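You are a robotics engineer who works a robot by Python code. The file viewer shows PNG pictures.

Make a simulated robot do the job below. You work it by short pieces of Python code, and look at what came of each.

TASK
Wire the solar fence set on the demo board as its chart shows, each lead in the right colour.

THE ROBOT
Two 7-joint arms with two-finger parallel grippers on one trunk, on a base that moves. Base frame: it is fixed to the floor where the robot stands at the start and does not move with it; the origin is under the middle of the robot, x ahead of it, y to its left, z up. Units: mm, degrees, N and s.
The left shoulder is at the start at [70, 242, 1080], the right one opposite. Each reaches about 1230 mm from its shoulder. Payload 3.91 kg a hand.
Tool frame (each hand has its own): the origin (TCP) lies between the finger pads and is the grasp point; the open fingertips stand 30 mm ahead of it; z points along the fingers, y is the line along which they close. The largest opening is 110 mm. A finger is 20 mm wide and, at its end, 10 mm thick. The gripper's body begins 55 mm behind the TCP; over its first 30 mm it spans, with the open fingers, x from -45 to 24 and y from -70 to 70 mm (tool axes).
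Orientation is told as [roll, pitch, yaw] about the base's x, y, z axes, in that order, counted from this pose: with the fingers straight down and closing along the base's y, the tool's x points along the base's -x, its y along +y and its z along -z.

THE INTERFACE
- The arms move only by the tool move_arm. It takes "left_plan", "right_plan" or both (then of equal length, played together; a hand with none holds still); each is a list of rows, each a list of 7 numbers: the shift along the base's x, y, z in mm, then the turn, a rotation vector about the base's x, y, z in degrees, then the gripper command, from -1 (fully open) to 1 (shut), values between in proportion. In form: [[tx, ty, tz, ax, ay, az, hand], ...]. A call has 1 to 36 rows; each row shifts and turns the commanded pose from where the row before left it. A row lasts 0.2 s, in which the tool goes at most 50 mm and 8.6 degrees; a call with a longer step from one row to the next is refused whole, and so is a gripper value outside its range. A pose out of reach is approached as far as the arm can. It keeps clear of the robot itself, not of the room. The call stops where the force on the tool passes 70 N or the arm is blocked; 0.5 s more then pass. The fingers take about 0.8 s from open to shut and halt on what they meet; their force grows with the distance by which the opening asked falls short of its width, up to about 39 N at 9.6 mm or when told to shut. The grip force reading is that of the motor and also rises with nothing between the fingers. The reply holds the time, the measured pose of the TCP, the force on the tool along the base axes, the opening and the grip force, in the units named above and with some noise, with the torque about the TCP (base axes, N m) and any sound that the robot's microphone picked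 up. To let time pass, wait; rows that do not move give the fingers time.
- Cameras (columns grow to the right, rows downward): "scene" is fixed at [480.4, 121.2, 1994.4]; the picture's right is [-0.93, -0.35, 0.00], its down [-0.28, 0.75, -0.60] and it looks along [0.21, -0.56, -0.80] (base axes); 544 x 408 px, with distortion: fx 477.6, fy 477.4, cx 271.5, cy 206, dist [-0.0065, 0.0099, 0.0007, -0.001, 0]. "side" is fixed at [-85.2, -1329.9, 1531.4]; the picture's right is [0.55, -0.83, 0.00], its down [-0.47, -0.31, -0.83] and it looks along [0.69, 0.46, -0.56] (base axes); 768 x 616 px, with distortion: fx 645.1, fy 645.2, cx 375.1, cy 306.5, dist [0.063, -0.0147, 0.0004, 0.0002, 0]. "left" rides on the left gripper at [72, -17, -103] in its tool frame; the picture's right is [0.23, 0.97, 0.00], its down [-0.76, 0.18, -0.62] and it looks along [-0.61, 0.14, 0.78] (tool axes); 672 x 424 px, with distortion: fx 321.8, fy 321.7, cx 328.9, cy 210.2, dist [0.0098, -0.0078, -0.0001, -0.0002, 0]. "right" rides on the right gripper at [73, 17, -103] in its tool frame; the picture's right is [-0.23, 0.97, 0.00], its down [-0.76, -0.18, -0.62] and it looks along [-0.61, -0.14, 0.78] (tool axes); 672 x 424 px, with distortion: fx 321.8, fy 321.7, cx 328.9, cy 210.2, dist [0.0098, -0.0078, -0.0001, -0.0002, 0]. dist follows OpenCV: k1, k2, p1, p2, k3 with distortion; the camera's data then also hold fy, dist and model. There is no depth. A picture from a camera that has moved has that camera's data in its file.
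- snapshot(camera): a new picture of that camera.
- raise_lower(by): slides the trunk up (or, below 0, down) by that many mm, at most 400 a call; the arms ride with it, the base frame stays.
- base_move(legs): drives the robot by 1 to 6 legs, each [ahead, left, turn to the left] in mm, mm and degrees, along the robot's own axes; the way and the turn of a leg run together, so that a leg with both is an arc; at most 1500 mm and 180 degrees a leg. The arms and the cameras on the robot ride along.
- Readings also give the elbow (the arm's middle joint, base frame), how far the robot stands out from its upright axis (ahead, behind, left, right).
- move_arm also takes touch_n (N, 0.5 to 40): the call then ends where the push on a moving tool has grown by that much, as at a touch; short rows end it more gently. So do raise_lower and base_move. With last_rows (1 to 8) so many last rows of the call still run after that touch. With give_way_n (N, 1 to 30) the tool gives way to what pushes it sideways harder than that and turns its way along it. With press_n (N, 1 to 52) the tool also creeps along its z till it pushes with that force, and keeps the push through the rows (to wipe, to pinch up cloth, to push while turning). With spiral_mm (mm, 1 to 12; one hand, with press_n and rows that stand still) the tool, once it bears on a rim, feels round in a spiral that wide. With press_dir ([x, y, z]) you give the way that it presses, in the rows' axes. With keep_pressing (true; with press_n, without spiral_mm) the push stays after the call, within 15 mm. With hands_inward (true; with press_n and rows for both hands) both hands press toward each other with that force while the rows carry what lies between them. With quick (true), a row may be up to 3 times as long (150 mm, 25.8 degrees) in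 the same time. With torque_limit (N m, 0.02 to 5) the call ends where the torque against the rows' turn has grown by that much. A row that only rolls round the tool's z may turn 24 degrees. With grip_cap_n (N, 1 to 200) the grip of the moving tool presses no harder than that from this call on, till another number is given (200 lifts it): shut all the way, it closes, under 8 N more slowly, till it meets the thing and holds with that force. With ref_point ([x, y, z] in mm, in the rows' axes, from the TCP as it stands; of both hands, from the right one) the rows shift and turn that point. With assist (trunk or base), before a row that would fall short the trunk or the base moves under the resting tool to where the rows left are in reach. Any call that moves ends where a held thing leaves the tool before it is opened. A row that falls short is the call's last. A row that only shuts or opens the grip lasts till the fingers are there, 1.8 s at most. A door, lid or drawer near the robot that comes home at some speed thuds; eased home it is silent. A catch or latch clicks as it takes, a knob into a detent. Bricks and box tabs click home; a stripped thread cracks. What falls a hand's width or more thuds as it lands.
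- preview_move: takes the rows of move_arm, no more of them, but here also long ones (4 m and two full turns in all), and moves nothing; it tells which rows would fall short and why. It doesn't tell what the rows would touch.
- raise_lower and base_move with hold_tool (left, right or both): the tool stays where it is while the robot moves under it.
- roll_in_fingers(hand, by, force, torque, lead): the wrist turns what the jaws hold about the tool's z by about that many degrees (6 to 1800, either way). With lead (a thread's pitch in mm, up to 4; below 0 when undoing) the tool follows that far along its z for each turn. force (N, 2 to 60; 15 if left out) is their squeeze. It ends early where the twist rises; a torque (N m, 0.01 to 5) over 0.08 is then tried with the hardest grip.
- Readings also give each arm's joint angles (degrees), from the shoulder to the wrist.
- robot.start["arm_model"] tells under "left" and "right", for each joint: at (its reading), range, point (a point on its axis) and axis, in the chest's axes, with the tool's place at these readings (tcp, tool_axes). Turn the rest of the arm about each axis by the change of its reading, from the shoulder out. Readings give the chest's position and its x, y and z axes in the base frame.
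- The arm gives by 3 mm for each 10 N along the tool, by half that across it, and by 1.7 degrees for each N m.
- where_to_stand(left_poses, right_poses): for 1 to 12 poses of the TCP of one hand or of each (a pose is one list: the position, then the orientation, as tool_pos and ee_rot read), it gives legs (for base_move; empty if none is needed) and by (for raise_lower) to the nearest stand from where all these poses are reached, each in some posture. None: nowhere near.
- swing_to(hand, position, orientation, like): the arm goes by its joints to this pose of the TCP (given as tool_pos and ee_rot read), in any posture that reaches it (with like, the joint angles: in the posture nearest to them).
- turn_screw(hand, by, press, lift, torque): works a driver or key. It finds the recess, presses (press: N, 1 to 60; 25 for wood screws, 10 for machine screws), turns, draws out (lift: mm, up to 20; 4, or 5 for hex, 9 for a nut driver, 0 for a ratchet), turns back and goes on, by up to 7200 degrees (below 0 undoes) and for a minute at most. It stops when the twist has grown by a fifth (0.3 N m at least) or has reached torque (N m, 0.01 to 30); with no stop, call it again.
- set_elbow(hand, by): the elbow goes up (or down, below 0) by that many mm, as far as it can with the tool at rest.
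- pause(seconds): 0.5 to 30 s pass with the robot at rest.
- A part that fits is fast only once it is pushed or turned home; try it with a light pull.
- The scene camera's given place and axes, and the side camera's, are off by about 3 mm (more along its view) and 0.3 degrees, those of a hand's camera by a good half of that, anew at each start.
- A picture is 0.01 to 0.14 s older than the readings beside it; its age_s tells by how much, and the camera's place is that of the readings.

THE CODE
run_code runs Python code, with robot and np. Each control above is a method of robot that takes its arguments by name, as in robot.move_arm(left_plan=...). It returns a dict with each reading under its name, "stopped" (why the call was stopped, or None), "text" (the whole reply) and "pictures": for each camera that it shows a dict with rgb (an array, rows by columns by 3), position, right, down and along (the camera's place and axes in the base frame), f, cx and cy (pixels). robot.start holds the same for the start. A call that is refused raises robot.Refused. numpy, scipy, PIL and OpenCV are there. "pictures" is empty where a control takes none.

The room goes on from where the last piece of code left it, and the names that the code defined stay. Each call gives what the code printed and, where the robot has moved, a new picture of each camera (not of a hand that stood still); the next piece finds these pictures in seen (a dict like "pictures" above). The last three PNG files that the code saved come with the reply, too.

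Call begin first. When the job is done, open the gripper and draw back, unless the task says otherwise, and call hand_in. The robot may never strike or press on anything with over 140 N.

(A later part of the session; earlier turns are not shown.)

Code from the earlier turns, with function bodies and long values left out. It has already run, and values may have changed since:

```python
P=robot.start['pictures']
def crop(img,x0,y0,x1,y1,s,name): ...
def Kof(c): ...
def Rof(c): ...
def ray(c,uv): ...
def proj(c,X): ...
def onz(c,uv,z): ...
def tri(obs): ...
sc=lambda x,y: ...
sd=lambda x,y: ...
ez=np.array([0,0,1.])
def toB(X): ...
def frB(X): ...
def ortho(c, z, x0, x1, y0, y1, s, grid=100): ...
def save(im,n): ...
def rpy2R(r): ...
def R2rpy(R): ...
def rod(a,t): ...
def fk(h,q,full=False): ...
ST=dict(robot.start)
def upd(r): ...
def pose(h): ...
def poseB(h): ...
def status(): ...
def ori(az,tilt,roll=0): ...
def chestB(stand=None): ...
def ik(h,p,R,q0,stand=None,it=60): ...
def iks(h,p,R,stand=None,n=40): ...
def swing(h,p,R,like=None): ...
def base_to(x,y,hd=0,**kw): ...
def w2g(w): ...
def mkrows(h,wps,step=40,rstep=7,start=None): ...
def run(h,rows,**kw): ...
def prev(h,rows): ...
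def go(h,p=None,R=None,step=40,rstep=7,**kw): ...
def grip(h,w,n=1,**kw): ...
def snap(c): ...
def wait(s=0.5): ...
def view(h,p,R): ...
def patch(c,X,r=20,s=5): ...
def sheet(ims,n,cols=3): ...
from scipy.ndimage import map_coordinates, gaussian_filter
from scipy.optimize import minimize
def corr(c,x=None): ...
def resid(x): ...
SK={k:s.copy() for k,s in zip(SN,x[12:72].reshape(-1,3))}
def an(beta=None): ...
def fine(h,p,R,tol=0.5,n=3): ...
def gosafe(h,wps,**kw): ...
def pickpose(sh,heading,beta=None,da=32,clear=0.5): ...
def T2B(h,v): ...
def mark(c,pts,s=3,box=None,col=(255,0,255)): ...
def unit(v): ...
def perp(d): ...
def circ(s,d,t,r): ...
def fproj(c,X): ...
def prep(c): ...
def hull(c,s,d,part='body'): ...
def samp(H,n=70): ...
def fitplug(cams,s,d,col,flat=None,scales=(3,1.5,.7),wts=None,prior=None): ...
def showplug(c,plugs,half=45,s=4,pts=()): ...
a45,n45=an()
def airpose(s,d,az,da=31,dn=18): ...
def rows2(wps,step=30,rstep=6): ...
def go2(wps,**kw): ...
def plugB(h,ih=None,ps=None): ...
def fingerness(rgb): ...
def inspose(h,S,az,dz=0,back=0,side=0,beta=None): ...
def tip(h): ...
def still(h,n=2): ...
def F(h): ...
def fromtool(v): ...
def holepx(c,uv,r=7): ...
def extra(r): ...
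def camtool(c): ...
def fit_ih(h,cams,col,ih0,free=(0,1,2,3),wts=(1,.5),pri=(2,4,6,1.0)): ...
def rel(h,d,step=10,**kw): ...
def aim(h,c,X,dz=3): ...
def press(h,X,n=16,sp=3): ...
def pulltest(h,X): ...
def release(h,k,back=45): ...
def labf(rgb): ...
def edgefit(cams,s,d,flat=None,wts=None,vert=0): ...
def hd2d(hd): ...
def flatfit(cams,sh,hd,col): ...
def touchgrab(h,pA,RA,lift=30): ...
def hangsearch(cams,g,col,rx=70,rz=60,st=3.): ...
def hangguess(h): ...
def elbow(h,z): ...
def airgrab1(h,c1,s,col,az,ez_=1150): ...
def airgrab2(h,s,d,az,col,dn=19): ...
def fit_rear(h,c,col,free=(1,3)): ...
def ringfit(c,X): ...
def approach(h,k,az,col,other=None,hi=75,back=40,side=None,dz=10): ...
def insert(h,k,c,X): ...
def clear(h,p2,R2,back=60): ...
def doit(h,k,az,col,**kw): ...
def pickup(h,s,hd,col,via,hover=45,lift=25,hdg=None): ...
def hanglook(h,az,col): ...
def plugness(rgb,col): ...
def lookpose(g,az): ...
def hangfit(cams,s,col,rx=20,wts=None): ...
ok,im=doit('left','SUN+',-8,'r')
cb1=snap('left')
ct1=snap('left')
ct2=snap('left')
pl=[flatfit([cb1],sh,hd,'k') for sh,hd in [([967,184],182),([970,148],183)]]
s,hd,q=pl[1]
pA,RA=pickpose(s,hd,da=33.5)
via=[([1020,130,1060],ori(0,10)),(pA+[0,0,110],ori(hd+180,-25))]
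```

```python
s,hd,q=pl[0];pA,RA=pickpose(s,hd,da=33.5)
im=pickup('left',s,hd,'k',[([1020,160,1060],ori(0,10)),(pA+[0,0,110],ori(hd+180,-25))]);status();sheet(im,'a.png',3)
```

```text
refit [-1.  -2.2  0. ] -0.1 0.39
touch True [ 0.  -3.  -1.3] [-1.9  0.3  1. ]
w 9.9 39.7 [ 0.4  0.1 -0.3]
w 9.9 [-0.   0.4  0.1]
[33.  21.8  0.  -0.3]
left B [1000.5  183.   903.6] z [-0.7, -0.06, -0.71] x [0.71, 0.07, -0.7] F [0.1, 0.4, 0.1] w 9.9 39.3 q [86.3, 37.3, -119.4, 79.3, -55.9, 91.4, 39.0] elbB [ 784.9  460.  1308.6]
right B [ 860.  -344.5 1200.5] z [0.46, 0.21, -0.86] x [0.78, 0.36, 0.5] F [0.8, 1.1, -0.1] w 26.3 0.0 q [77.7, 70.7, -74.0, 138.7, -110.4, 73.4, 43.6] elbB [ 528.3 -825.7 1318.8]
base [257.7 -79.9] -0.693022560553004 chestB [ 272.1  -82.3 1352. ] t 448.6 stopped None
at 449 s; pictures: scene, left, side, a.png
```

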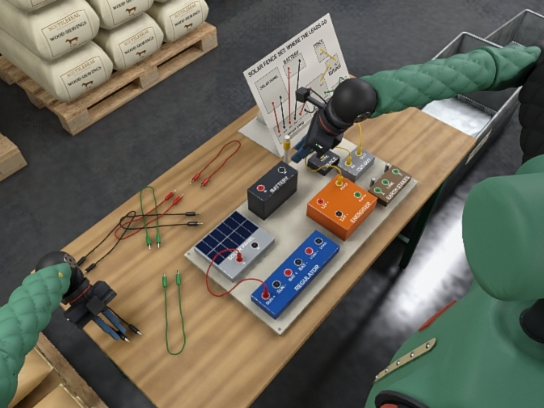

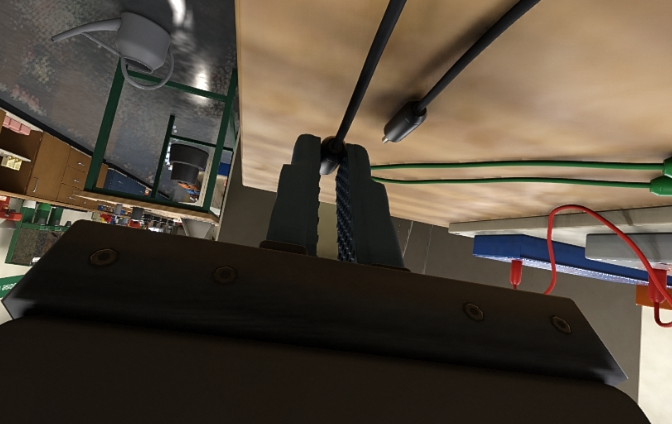

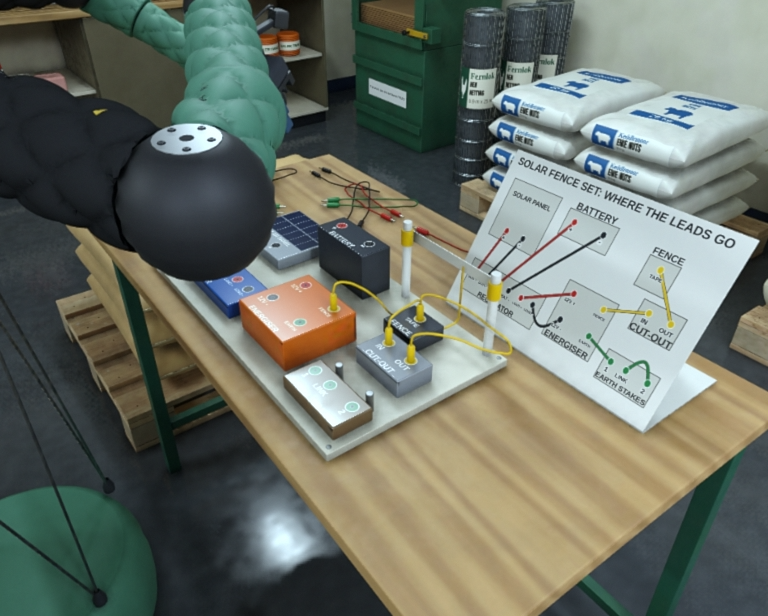

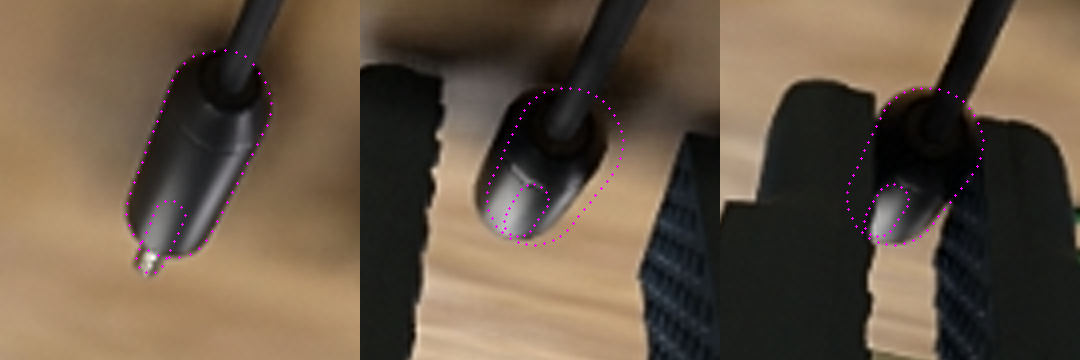

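```python
def airgrab1(h,c1,s,col,az,ez_=1170):
    pG,RG=airpose(s,-ez,az,da=33.5)
    gosafe(h,[(pG-RG@n45*45,RG)],step=25)
    if ST[h+'_elbow'][2]<ez_-40: elbow(h,ez_)
    wait(1.5)
    c3=snap(h);s,d=hangfit([c1,c3],s,col)
    cs=snap('scene');cd=snap('side')
    return s,d,c3,[showplug(c1,[(s,d)]),showplug(c3,[(s,d)]),showplug(cs,[(s,d)],18,10),showplug(cd,[(s,d)],18,10)]
ok=gosafe('left',[([1005,170,1050],ori(0,-20)),([1000,160,1250],ori(-10,0)),([980,140,1410],ori(-25,5))],step=20,rstep=5)
if ok:
    base_to(130,-150)
    gosafe('left',[([790,60,1410],ori(-40,5))],step=12)
    c1,s,q=hanglook('right',40,'k')
    if q>.5:
        s,d,c3,im=airgrab1('right',c1,s,'k',40);sheet(im,'a.png',4)
status()
```

```text
right PREVIEW: right hand would fall short: row 12, 13, 14 (row 12: joint 5 at its end (1 is at the shoulder); short by 18.0 mm and 2.0 degrees; another posture of the arm reaches the last pose; with assist the robot looks for a place from which the rows are in reach)
Traceback (most recent call last):
  File "code56", line 14, in <module>
    c1,s,q=hanglook('right',40,'k')
    ^^^^^^
TypeError: cannot unpack non-iterable NoneType object
at 461 s; pictures: scene, right, left, side
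```

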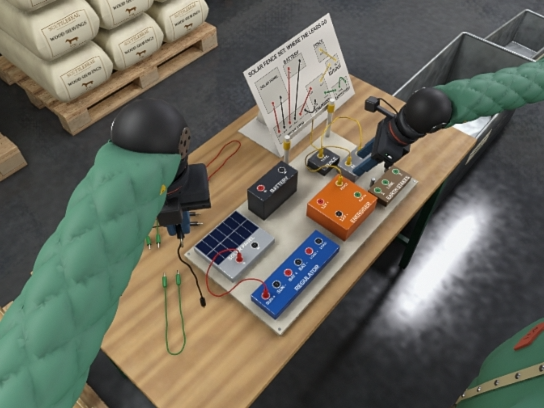

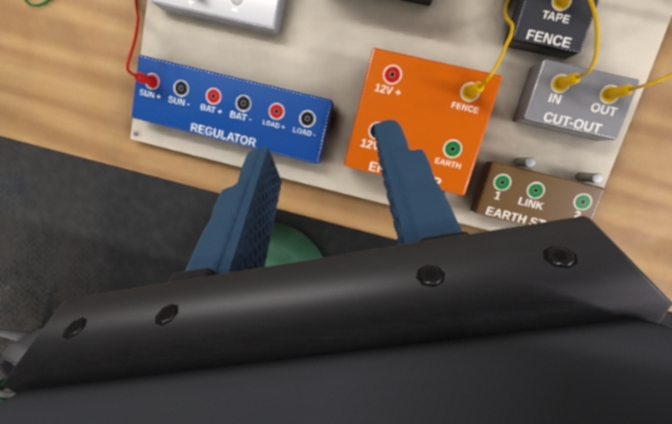

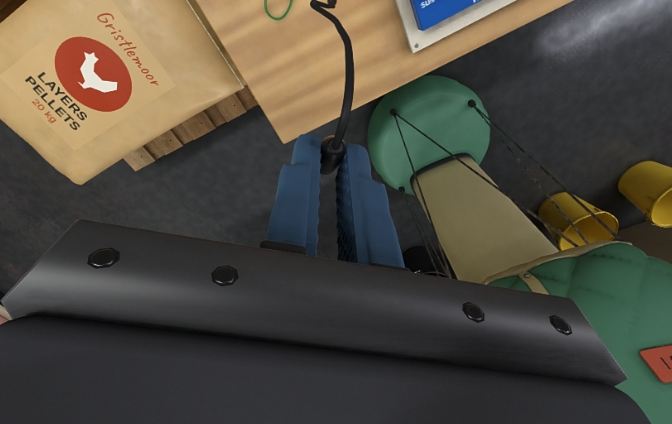

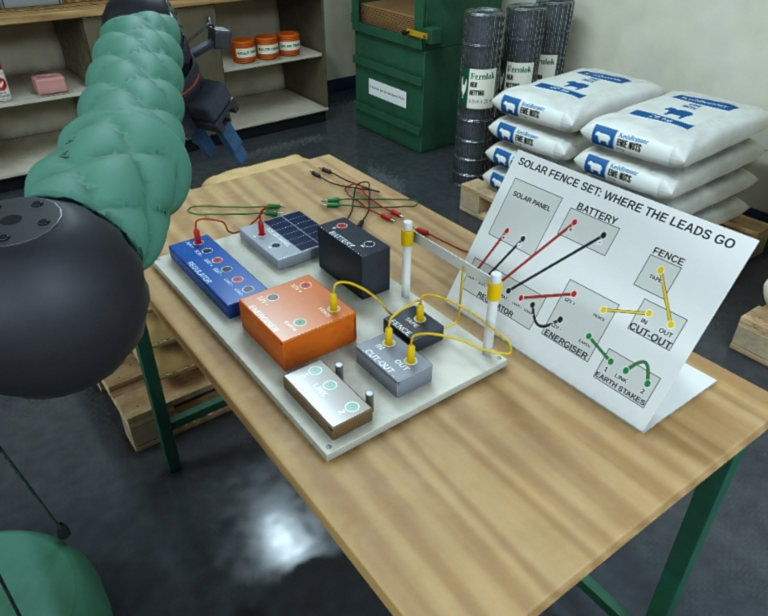

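```python
def lookpose(g,az):
    R=ori(az,55);u=hd2d(az);return g-u*100+[0,0,55],R
c1,s,q=hanglook('right',45,'k')
if q>.5:
    s,d,c3,im=airgrab1('right',c1,s,'k',45);sheet(im,'a.png',4)
status()
```

```text
guess [ 833.3   25.3 1004.2] found [838.3  24.3 995.2] 0.998147379928165 elb [ 619.8 -650.4 1129.1]
hang [840.9  27.7 985.3] [-0.024, -0.009, -1.0] 0.44
left B [ 790.8   63.3 1408.7] z [0.06, -0.06, -1.0] x [0.77, -0.64, 0.09] F [-0.4, 0.4, 0.0] w 9.9 38.6 q [124.2, 53.4, -102.1, 116.7, -67.4, 90.3, 23.2] elbB [ 510.3  501.1 1545.6]
right B [ 791.7  -19.8 1028.9] z [0.5, 0.5, -0.71] x [0.5, 0.5, 0.71] F [-0.4, -0.3, -0.7] w 46.3 0.0 q [65.2, 27.1, -86.2, 119.4, -147.7, 63.3, 52.2] elbB [ 653.2 -615.2 1148.8]
base [ 135.  -153.1] -0.5930225605530026 chestB [ 147.6 -148.1 1353.8] t 469.9 stopped None
at 470 s; pictures: scene, right, side, a.png
```

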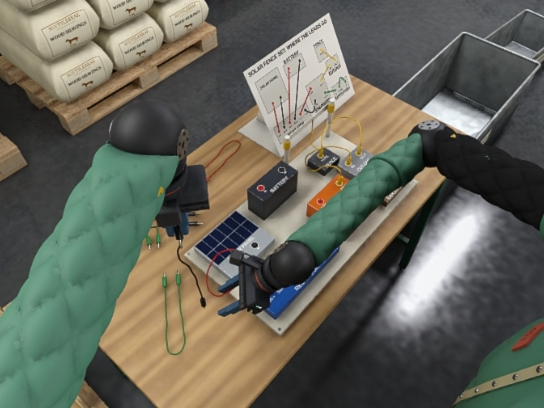

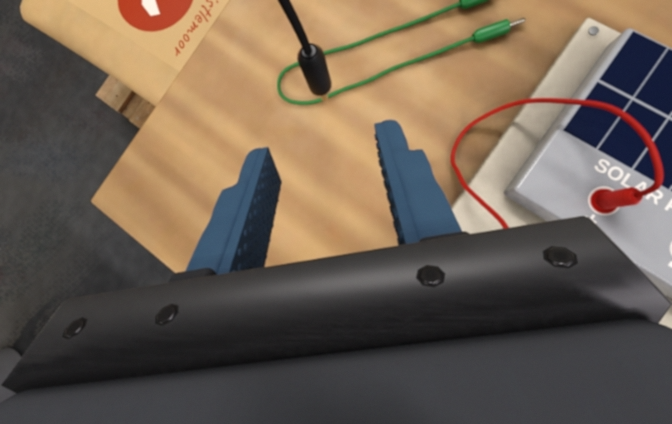

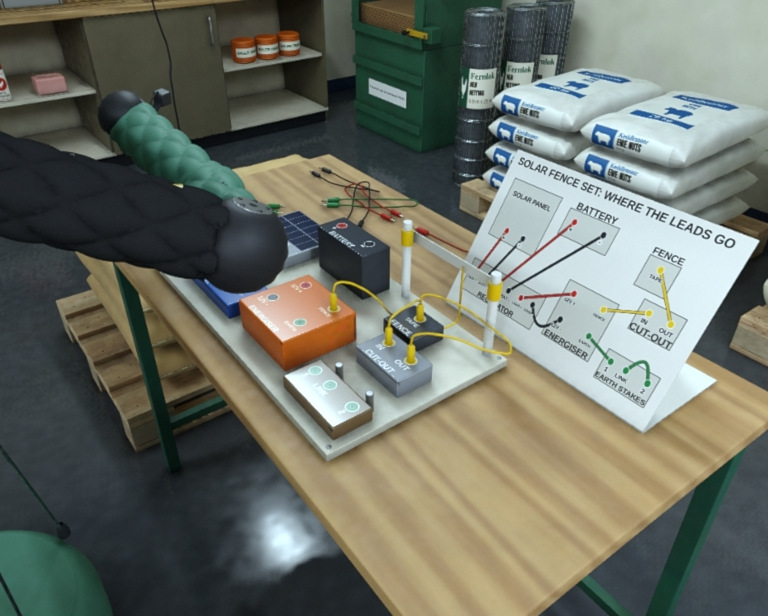

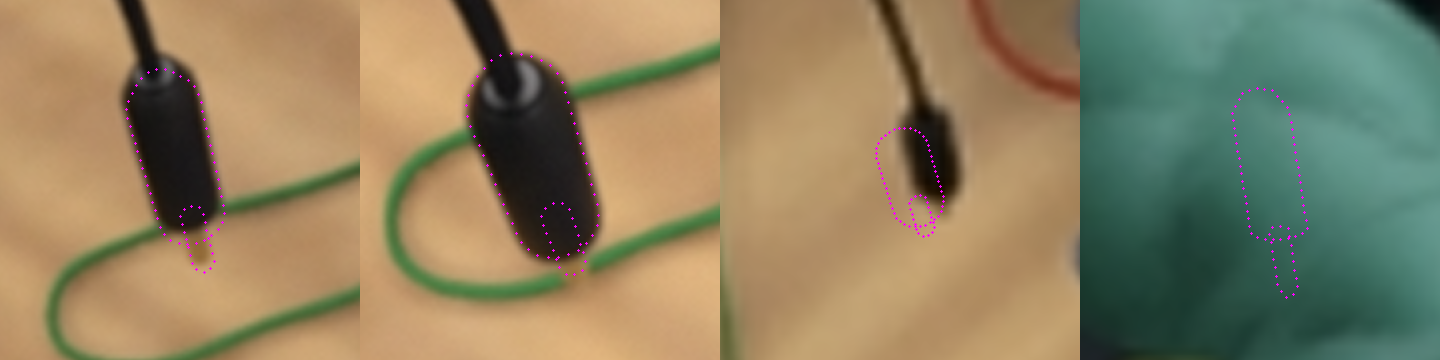

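```python
def single(c,s,col,rng_=14):
    cc=prep(c);o=toB(cc['position']);w=unit(s+[0,0,15]-o);u=unit(np.cross(w,ez));v=np.cross(u,w);D=np.linalg.norm(s-o);px=D/cc['f']
    m=gaussian_filter(plugness(c['rgb'],col),.8);L=gaussian_filter(labf(c['rgb']),(.6,.6,0))
    M=lambda im,q:map_coordinates(im,q.T[::-1],order=1,mode='nearest')
    pt,nr=samp(hull(cc,s,-ez),60);Ju=(fproj(cc,np.array([s+u]))-fproj(cc,np.array([s])))[0];Jv=(fproj(cc,np.array([s+v]))-fproj(cc,np.array([s])))[0]
    k=max(1.,2.2/px);best=(-9,0,0);st=max(.5,px*.4)
    for a in np.arange(-rng_,rng_+.1,st):
        bs=np.arange(-rng_,rng_+.1,st);P_=pt[None]+a*Ju+bs[:,None,None]*Jv
        e=(M(m,(P_-nr*k).reshape(-1,2))-M(m,(P_+nr*k).reshape(-1,2))).reshape(len(bs),-1).mean(1)
        if e.max()>best[0]:best=(e.max(),a,bs[e.argmax()])
    s1=s+u*best[1]+v*best[2];near=D<500
    def E(x):
        ss=s1+u*x[0]+v*x[1]+(w*x[2]*5 if near else 0);dd=unit(-ez+(u*x[3]/20 if near else 0));pt,nr=samp(hull(cc,ss,dd),100)
        a=pt-nr*.8;b=pt+nr*.8;df=np.sqrt(sum((M(L[...,j],a)-M(L[...,j],b))**2 for j in range(3)))
        return -np.sqrt(df).mean()-2*(M(m,pt-nr*1.5)-M(m,pt+nr*1.5)).mean()+.02*np.sum(x**2)
    r=minimize(E,np.zeros(4),method='Nelder-Mead',options={'initial_simplex':np.vstack([np.zeros(4),np.eye(4)*.6]),'xatol':.03,'fatol':1e-3});x=r.x
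    return s1+u*x[0]+v*x[1]+(w*x[2]*5 if near else 0),o,best[0],(np.degrees(x[3]/20) if near else 0)
def hangfit2(cams,s,col):
    for it in range(2):
        A=np.zeros((3,3));b=np.zeros(3);info=[]
        for c in cams:
            s1,o,q,lean=single(c,s,col,14 if it==0 else 6);w=unit(s1+[0,0,15]-o);near=np.linalg.norm(s1-o)<500
            if q<.4: info.append((c.get('name'),'skip',round(q,2)));continue
            W=(np.eye(3)-np.outer(w,w))/(1. if near else 1.6)**2+(np.outer(w,w)/5**2 if near else 0);A+=W;b+=W@s1;info.append((c.get('name'),s1,w,round(q,2),round(lean,1)))
        s=np.linalg.solve(A,b)
    for i in info:
        if len(i)>3: e=i[1]-s;print('  ',i[0],'miss',round(float(np.linalg.norm(e-i[2]*(e@i[2]))),1),'depth',round(float(e@i[2]),1),i[3:])
        else: print('  ',i)
    print('hang',s);return s
wait(1);c3=snap('right');cs=snap('scene');cd=snap('side')
s=hangfit2([c1,c3,cs],s,'k');d=-ez
sheet([showplug(c1,[(s,d)]),showplug(c3,[(s,d)]),showplug(cs,[(s,d)],18,10)],'a.png',4)
```

```text
right miss 0.7 depth 6.9 (np.float32(0.91), np.float64(-1.2))
   right miss 0.3 depth 4.1 (np.float32(0.87), np.float64(-1.0))
   scene miss 1.5 depth 0.4 (np.float32(0.64), 0)
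hang [838.2  24.  993.3]
at 471 s; pictures: scene, side, a.png
```

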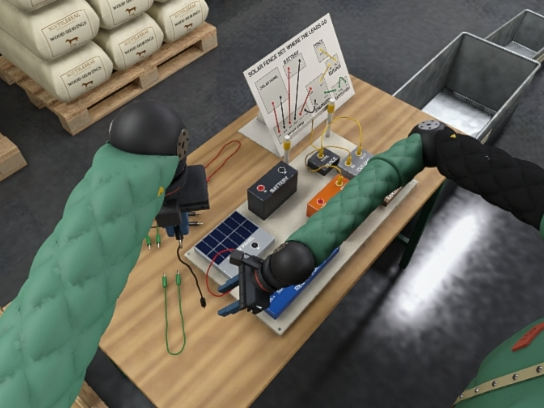

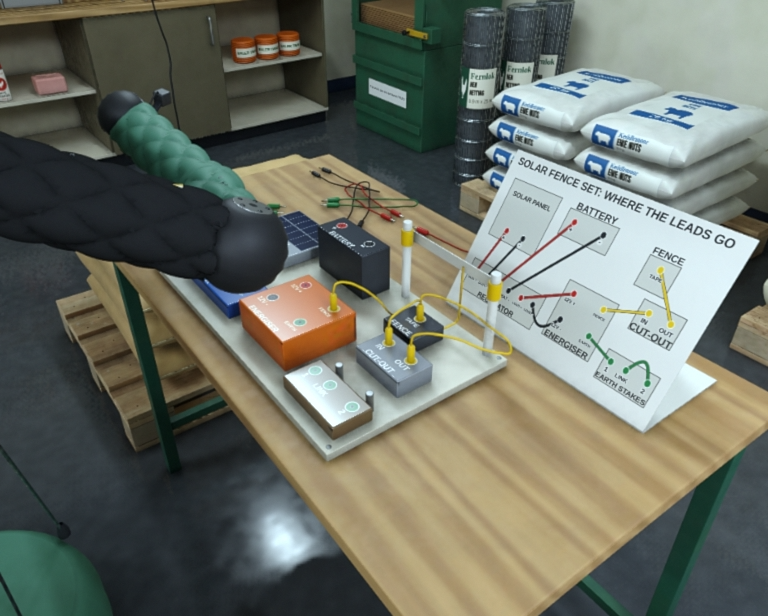

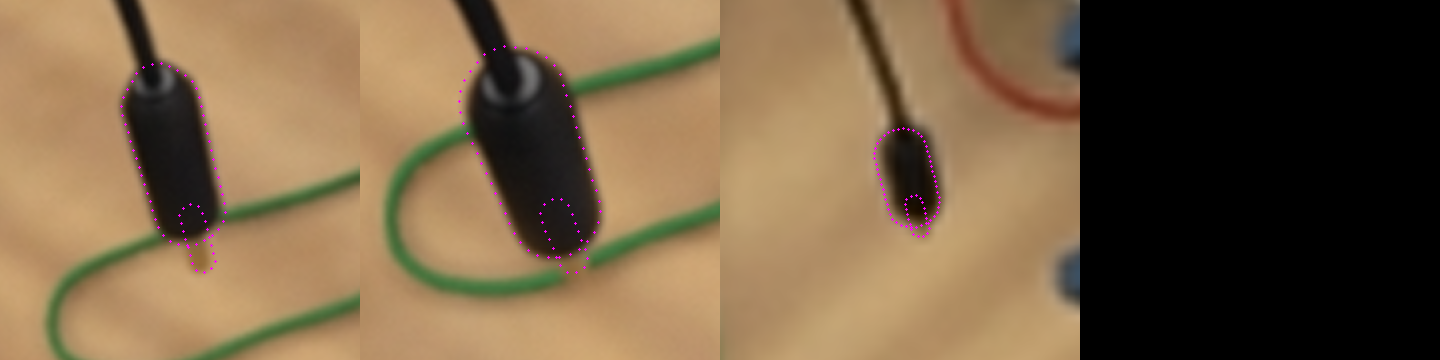

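```python
c4,c5=airgrab2('right',s+[0,0,2],d,45,'k')
im=[showplug(c4,[(s,d)]),showplug(c5,[plugB('right',None,camtool(c5))])]
if 9<ST['right_grip_width']<12:
    go2([{'left':([770,80,1290],ori(-35,20)),'right':([830,-110,1070],ori(40,45))},{'left':([770,10,1100],ori(-20,45)),'right':([820,-200,1090],ori(30,45))}],step=20,rstep=4);wait(1);status()
    cl=snap('left');cr=snap('right')
    im+=[showplug(cl,[plugB('right',None,camtool(cr))]),showplug(cr,[plugB('left',None,camtool(cl))])]
sheet(im,'a.png',4)
```

```text
w 10.1 38.9 [-0.5  0.6  0.7]
[33.  17.8  0.  -0.9]
left B [ 767.9    9.2 1100. ] z [0.66, -0.24, -0.71] x [0.66, -0.24, 0.71] F [1.0, -0.1, -0.6] w 9.9 38.8 q [93.7, 58.4, -110.8, 138.4, -148.1, 61.0, 79.1] elbB [ 528.9  528.7 1359.6]
right B [ 821.2 -200.6 1090.8] z [0.61, 0.36, -0.71] x [0.61, 0.35, 0.71] F [0.0, 0.0, -0.3] w 10.1 38.6 q [67.5, 44.6, -80.4, 128.1, -143.2, 66.8, 56.8] elbB [ 579.6 -753.8 1198.8]
base [ 135.  -153.1] -0.5930225605530026 chestB [ 144.5 -150.8 1352. ] t 482.5 stopped None
at 483 s; pictures: scene, right, left, side, a.png
```

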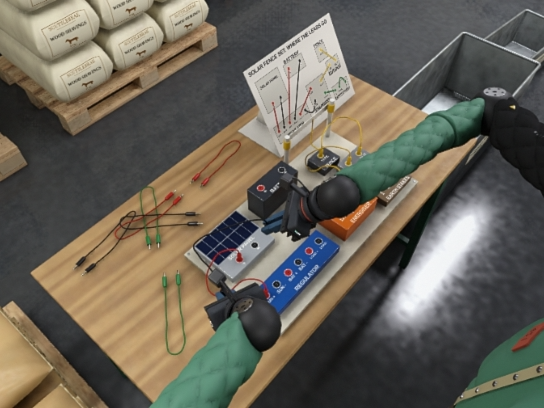

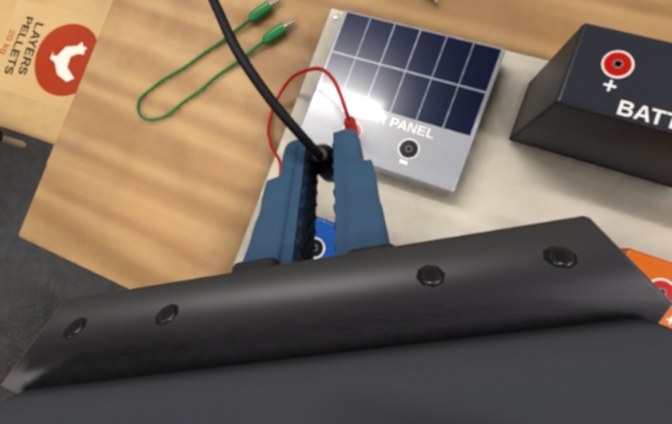

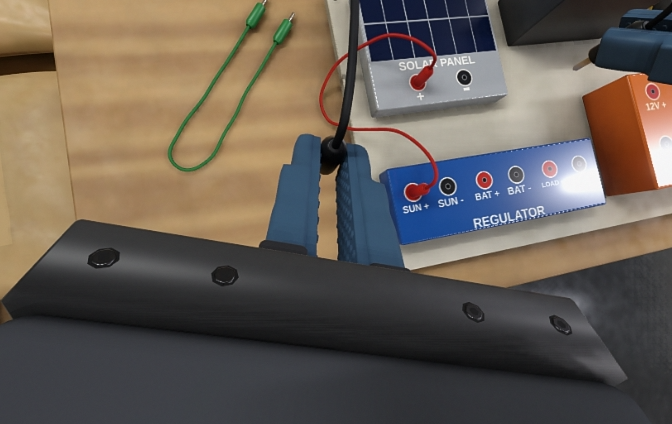

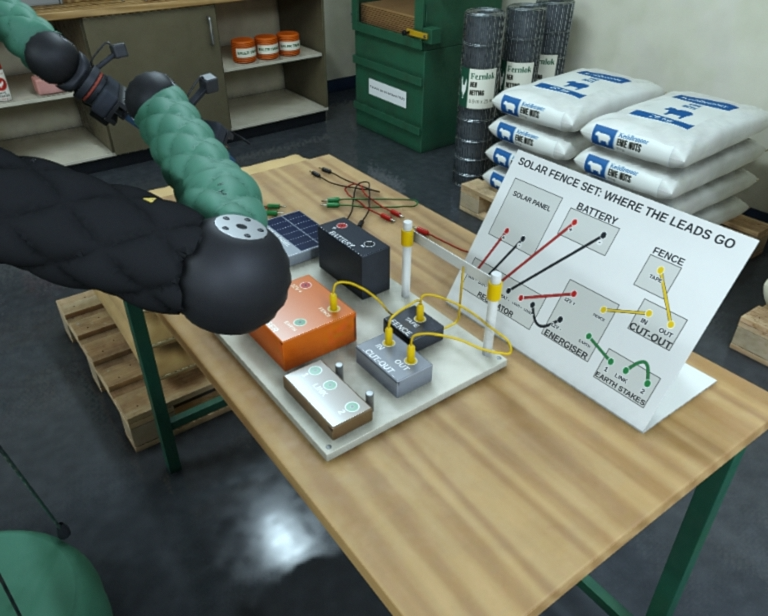

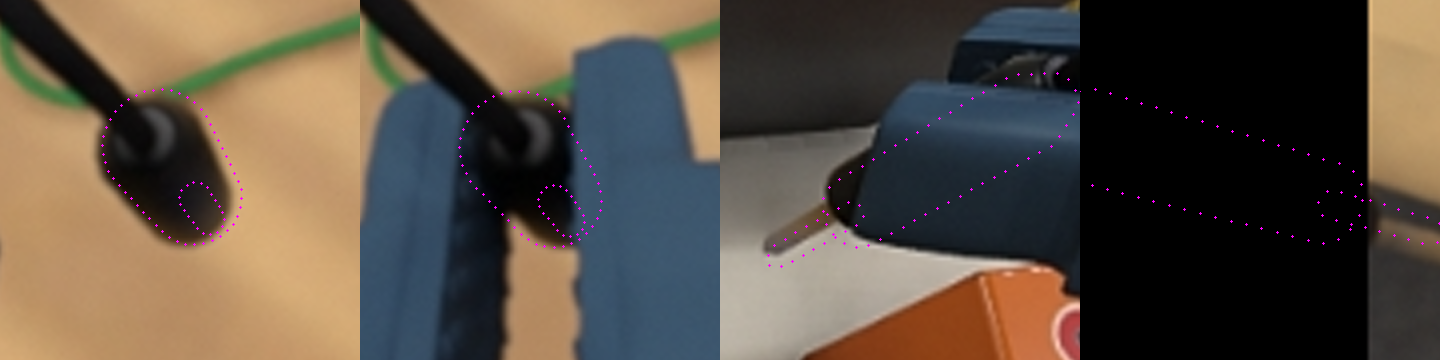

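```python
ok,im=doit('right','P-',25,'k',other=([760,0,1050],ori(-15,45)))
if ok:
    clear('right',[760,-420,1110],ori(30,35))
    ok,im2=doit('left','SUN-',-15,'k');im+=im2
    if ok: clear('left',[740,20,1130],ori(-15,30))
sheet(im,'a.png',3);status()
```

```text
ring [-0.9 -0.2  0. ] 0.03 24 9.01 ih [33.  17.2  0.  -0.6] was [33.  17.8  0.  -0.9] elb [ 555.2  508.6 1332.4] [ 538.9 -758.5 1136.6]
STOP right stopped in row 5 (right hand): it sank and bears again, or is held from two sides; the commanded pose is now the measured one
['the right tool went since the first touch: [-0.5, 0.0, -6.0]', 'heard: snap']
tip [  0.2   0.2 -13.9] [  1.2   1.2 -15.4] F [-1.5  1.2  0.9] w 10.3
pull held True rise 0.1 F [-1.9  0.2 -3.3] after 0.1 []
P- IN
ring [0.5 0.6 0. ] 0.06 48 9.08 ih [33.  21.8  0.  -0.3] was [33.  21.8  0.  -0.3] elb [ 674.5  345.3 1248.7] [ 391.1 -898.9 1287.9]
["left joints allow a turn about the tool's z of: [0.0, 0.0]", 'the left tool went since the first touch: [-0.6, 0.4, -6.7]']
tip [ -1.    1.4 -12.6] [  0.6   1.1 -12.5] F [-4.5  2.1 -0.2] w 9.9
pull held True rise -0.1 F [-0.1 -0.9  0.7] after 0.1 []
SUN- IN
left B [ 739.9   22.9 1129.6] z [0.48, -0.13, -0.87] x [0.84, -0.23, 0.5] F [0.3, 0.1, -0.7] w 26.3 0.1 q [112.8, 54.3, -124.1, 138.9, -124.7, 61.8, 80.3] elbB [ 535.2  505.9 1469. ]
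right B [ 758.4 -419.8 1108.6] z [0.5, 0.29, -0.82] x [0.71, 0.41, 0.58] F [-1.3, 0.0, 0.6] w 26.0 0.0 q [69.6, 71.4, -79.3, 134.9, -122.3, 59.1, 38.7] elbB [ 389.8 -897.8 1291.8]
base [ 135.  -153.1] -0.5930225605530026 chestB [ 144.6 -152.5 1354.5] t 529.1 stopped None
at 529 s; pictures: scene, right, left, side, a.png
```

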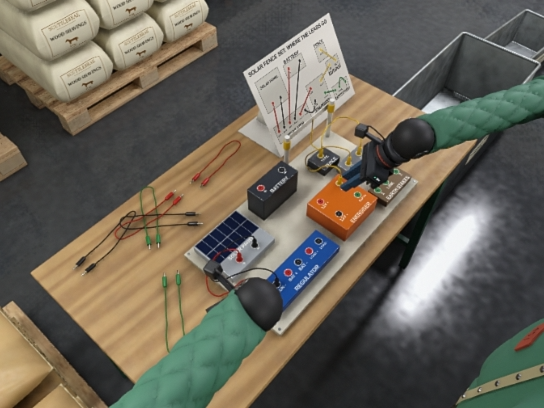

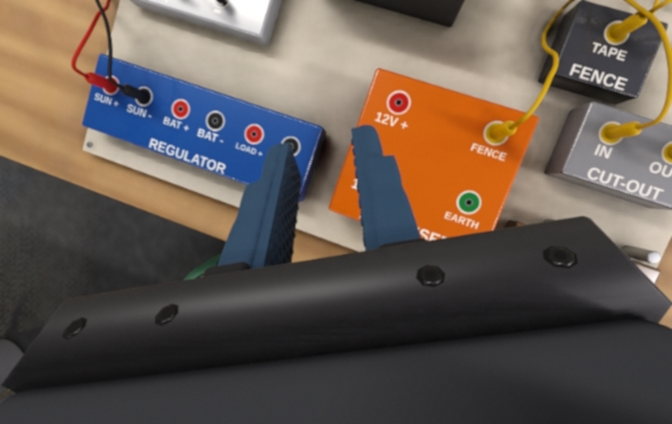

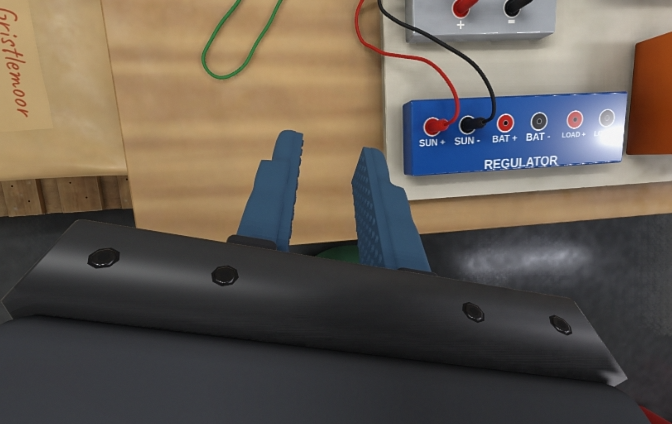

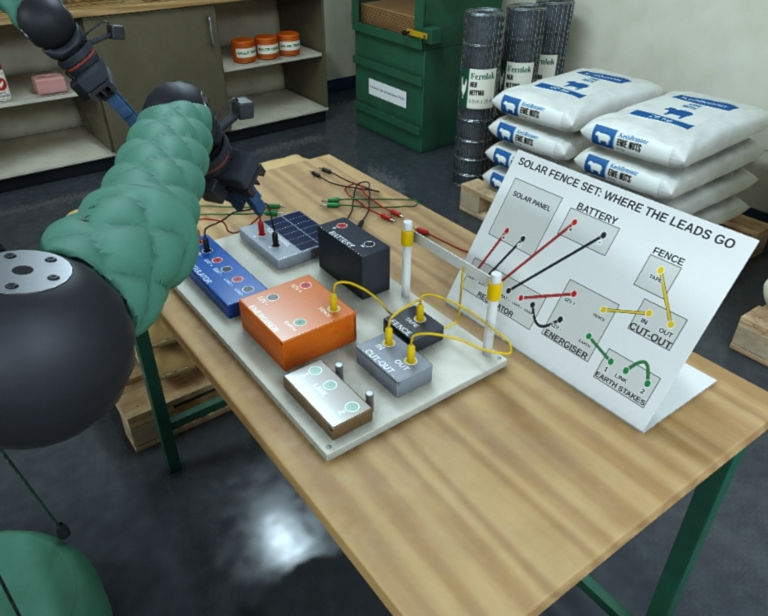

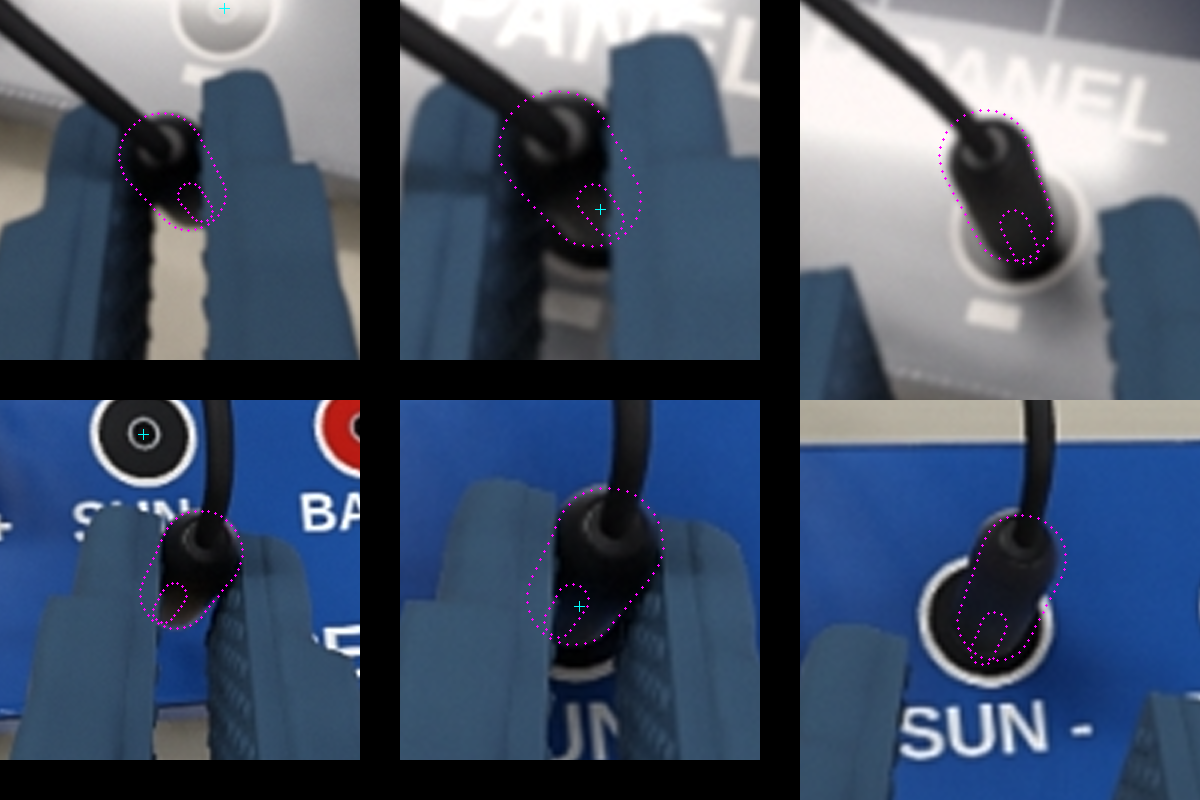

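```python
def press(h,X,n=16,sp=3):
    r=run(h,still(h,5),press_n=n,spiral_mm=sp,press_dir=[0,0,-1]);print([l for l in extra(r)[1:] if not l.startswith('stopped')])
    wait();c=snap(h);s,d=plugB(h,None,camtool(c));print('tip',tip(h)-X,s+15*d-X,'F',F(h),'w',ST[h+'_grip_width'])
    return c,'heard: snap' in r['text']
grip('right',110)
gosafe('right',[([660,-260,960],ori(45,62))]);wait(.8);cr=snap('right')
im=[showplug(cr,[(SK['SUN-'],-ez),(SK['SUN+'],-ez)],70,5)]
go2([{'right':([680,-400,1100],ori(35,40))},{'left':([800,40,1200],ori(-25,25)),'right':([680,-480,1200],ori(25,30))}])
base_to(280,-200)
grip('left',110)
gosafe('left',[([1150,-270,1060],ori(-30,25))]);wait(.8);cr2=snap('left')
pl=[flatfit([cr2],sh,hd,'r') for sh,hd in [([1227,-286],98),([1191,-291],100)]];print(pl)
im.append(showplug(cr2,[(s,hd2d(h)) for s,h,q in pl],70,5));sheet(im,'a.png',2)
s,hd,q=pl[1];pA,RA=pickpose(s,hd,da=33.5)
via=[([1170,-300,1060],ori(-60,0)),(pA+[0,0,110],ori(hd+180,-25))]
print(prev('left',mkrows('left',via+[(pA,RA)])));status()
```

```text
[(array([1226.5, -288.1,  855.9]), 99.53230217500196, np.float64(0.6337037682533264)), (array([1191.2, -293.8,  855.9]), 98.825665759355, np.float64(0.6424559354782104))]
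left hand would fall short: row 14 (row 14: joint 2 at its end (1 is at the shoulder); short by 16.0 mm and 3.0 degrees; the last pose is in reach with the trunk moved by -50.0 mm; with assist the robot looks for a place from which the rows are in reach)
left B [1152.3 -270.3 1060.7] z [0.37, -0.22, -0.9] x [0.78, -0.45, 0.43] F [-1.2, -0.6, 0.3] w 109.5 0.0 q [101.4, 19.5, -117.8, 91.9, -100.6, 47.3, 50.2] elbB [ 867.4  186.8 1433.7]
right B [ 823.9 -527.3 1199.2] z [0.45, 0.21, -0.87] x [0.78, 0.37, 0.5] F [0.1, 0.0, 0.0] w 110.0 0.1 q [36.7, 76.4, -29.4, 143.2, -107.6, 78.6, 34.5] elbB [ 451.6 -964.5 1253. ]
base [ 278.4 -197. ] -0.7930225605530055 chestB [ 289.8 -202.4 1349.3] t 545.0 stopped None
at 545 s; pictures: scene, right, left, side, a.png
```

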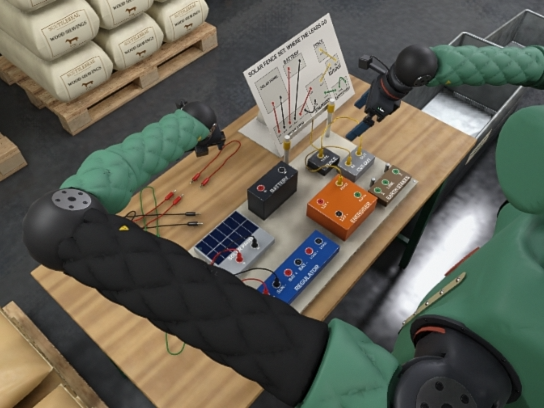

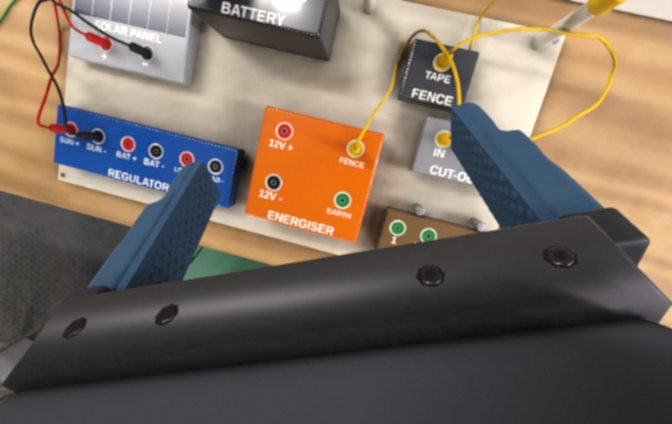

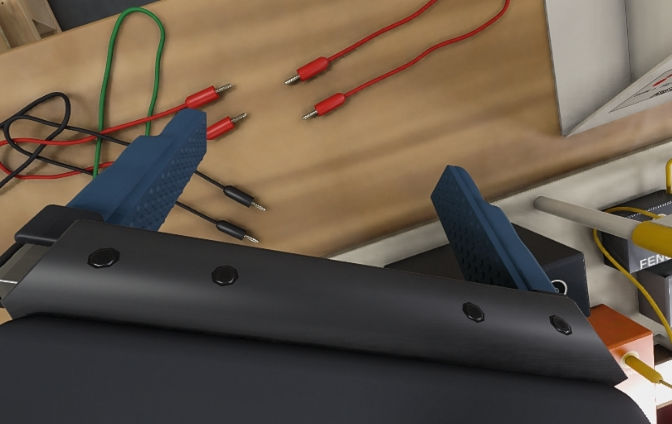

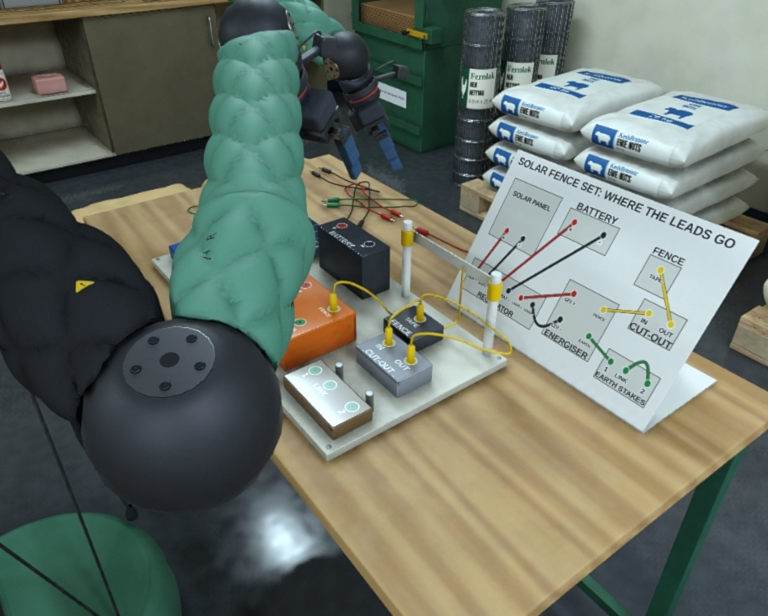

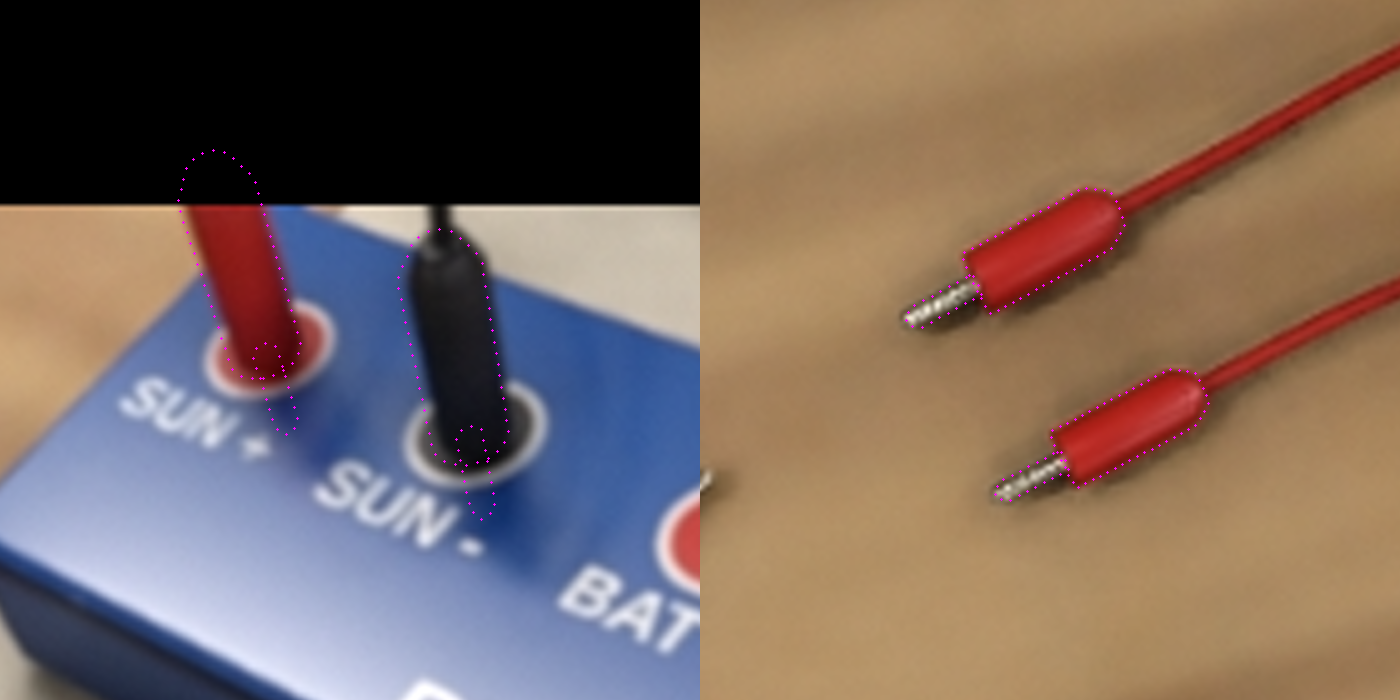

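```python
cS=dict(P['scene']);cS['name']='scene';cD=dict(P['side']);cD['name']='side'
for a,b in [(sc(670,218),(440+311/4-.4,140+39/4-.4)),(sc(925,40),(440+1277/4-.4,140+402/4-.4)),(sc(782,468),(440+22/4-.4,140+643/4-.4))]:
    X,e=tri([(corr(cS),a),(corr(cD),b)]);print(toB(X),e)
gosafe('left',[([1120,-170,1100],ori(-30,25))])
base_to(290,-310)
via=[([1170,-290,1060],ori(-60,0)),(pA+[0,10,110],ori(hd+180,-25))]
print(prev('left',mkrows('left',via+[(pA,RA)])),pA-190*RA[:,2]);status()
for m,q,e in iks('left',pA,RA,n=20)[:5]:print(round(m),q.round(),e.round())
```

```text
[1234.4 -537.3 1116.4] [0.10407087557956533, 0.10407087557972505]
[1240.  -957.6 1116.6] [0.8597396152586537, 0.8597396152587448]
[1087.  -541.2  858.9] [1.6152289506915505, 1.615228950691631]
every row is in reach [1217.  -459.6 1013.1]
left B [1129.9 -279.5 1099.3] z [0.37, -0.21, -0.91] x [0.78, -0.45, 0.42] F [0.1, -0.6, -0.5] w 109.5 0.0 q [105.1, 31.1, -118.6, 102.3, -101.2, 48.6, 47.8] elbB [ 832.7  170.9 1462.7]
right B [ 833.5 -638.2 1201.7] z [0.45, 0.21, -0.87] x [0.79, 0.37, 0.5] F [0.0, 0.1, 0.9] w 110.0 0.2 q [36.4, 76.2, -29.7, 143.3, -108.4, 78.5, 34.6] elbB [  462.7 -1077.7  1254.5]
base [ 289.2 -315.3] -0.693022560553004 chestB [ 299.4 -313.2 1355.4] t 548.3 stopped None
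9 [  76.   -2. -110.   46. -109.  106.  -30.] [ 893. -130. 1207.]
7 [  75.   -2. -106.   46.   67. -108.  150.] [ 891. -127. 1196.]
5 [  72.   -1. -100.   46. -120.  110.  -32.] [ 885. -122. 1177.]
3 [  71.   -1.  -96.   46.   56. -112.  148.] [ 882. -121. 1166.]
3 [  70.   -1.  -94.   46. -126.  112.  -33.] [ 880. -120. 1161.]
at 548 s; pictures: scene, right, left, side
```

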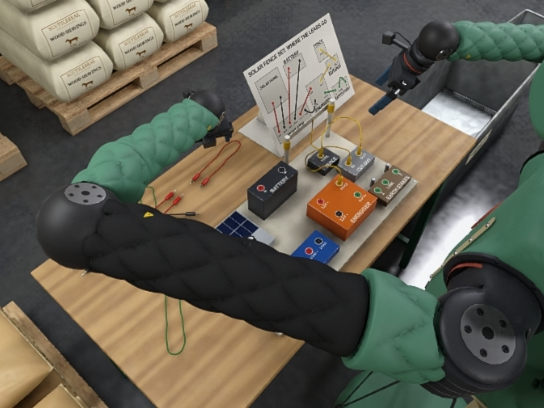

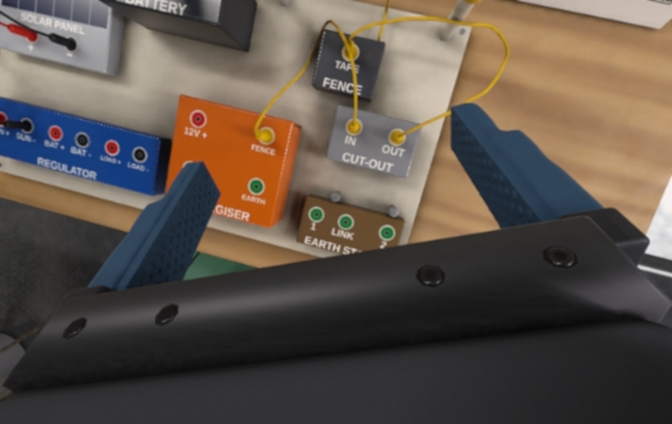

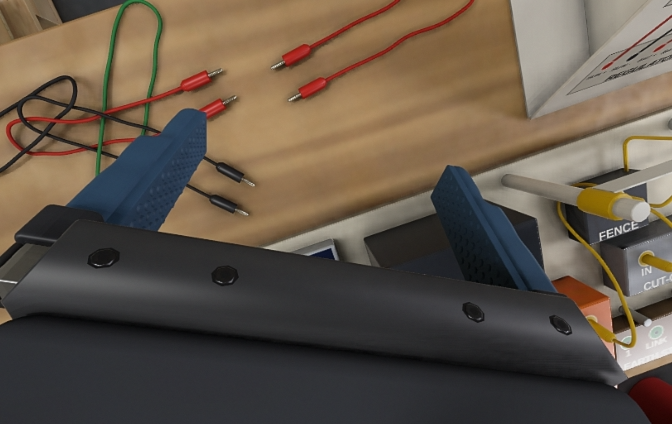

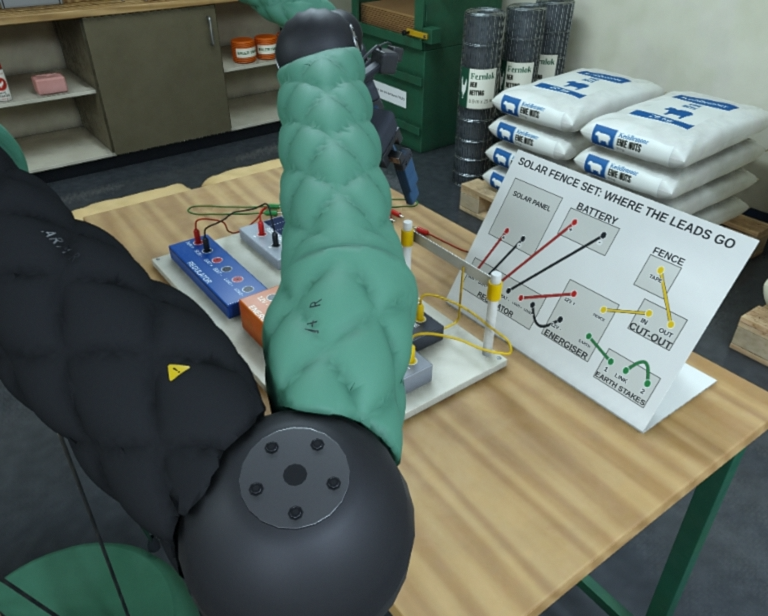

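```python
grip('left',27)
gosafe('left',via+[(pA+[0,12,45],RA)],step=20,rstep=5);wait();status()
cs=snap('scene');save(mark(cs,[],6,(170,50,330,200)),'a.png')
```

```text
left B [1198.5 -315.3  921.5] z [-0.11, 0.7, -0.71] x [0.11, -0.7, -0.7] F [-0.4, -0.1, 0.2] w 26.6 0.1 q [88.1, -3.2, -130.0, 51.8, -86.5, 97.2, -26.9] elbB [ 899.6 -136.7 1312.4]
right B [ 835.4 -641.9 1200.9] z [0.45, 0.21, -0.87] x [0.78, 0.37, 0.5] F [0.7, 0.0, 0.9] w 110.0 0.0 q [36.2, 76.1, -29.6, 143.4, -108.4, 78.6, 34.8] elbB [  461.3 -1079.1  1255.8]
base [ 289.2 -315. ] -0.693022560553004 chestB [ 301.7 -320.2 1355.7] t 554.8 stopped None
at 555 s; pictures: scene, right, left, side, a.png
```

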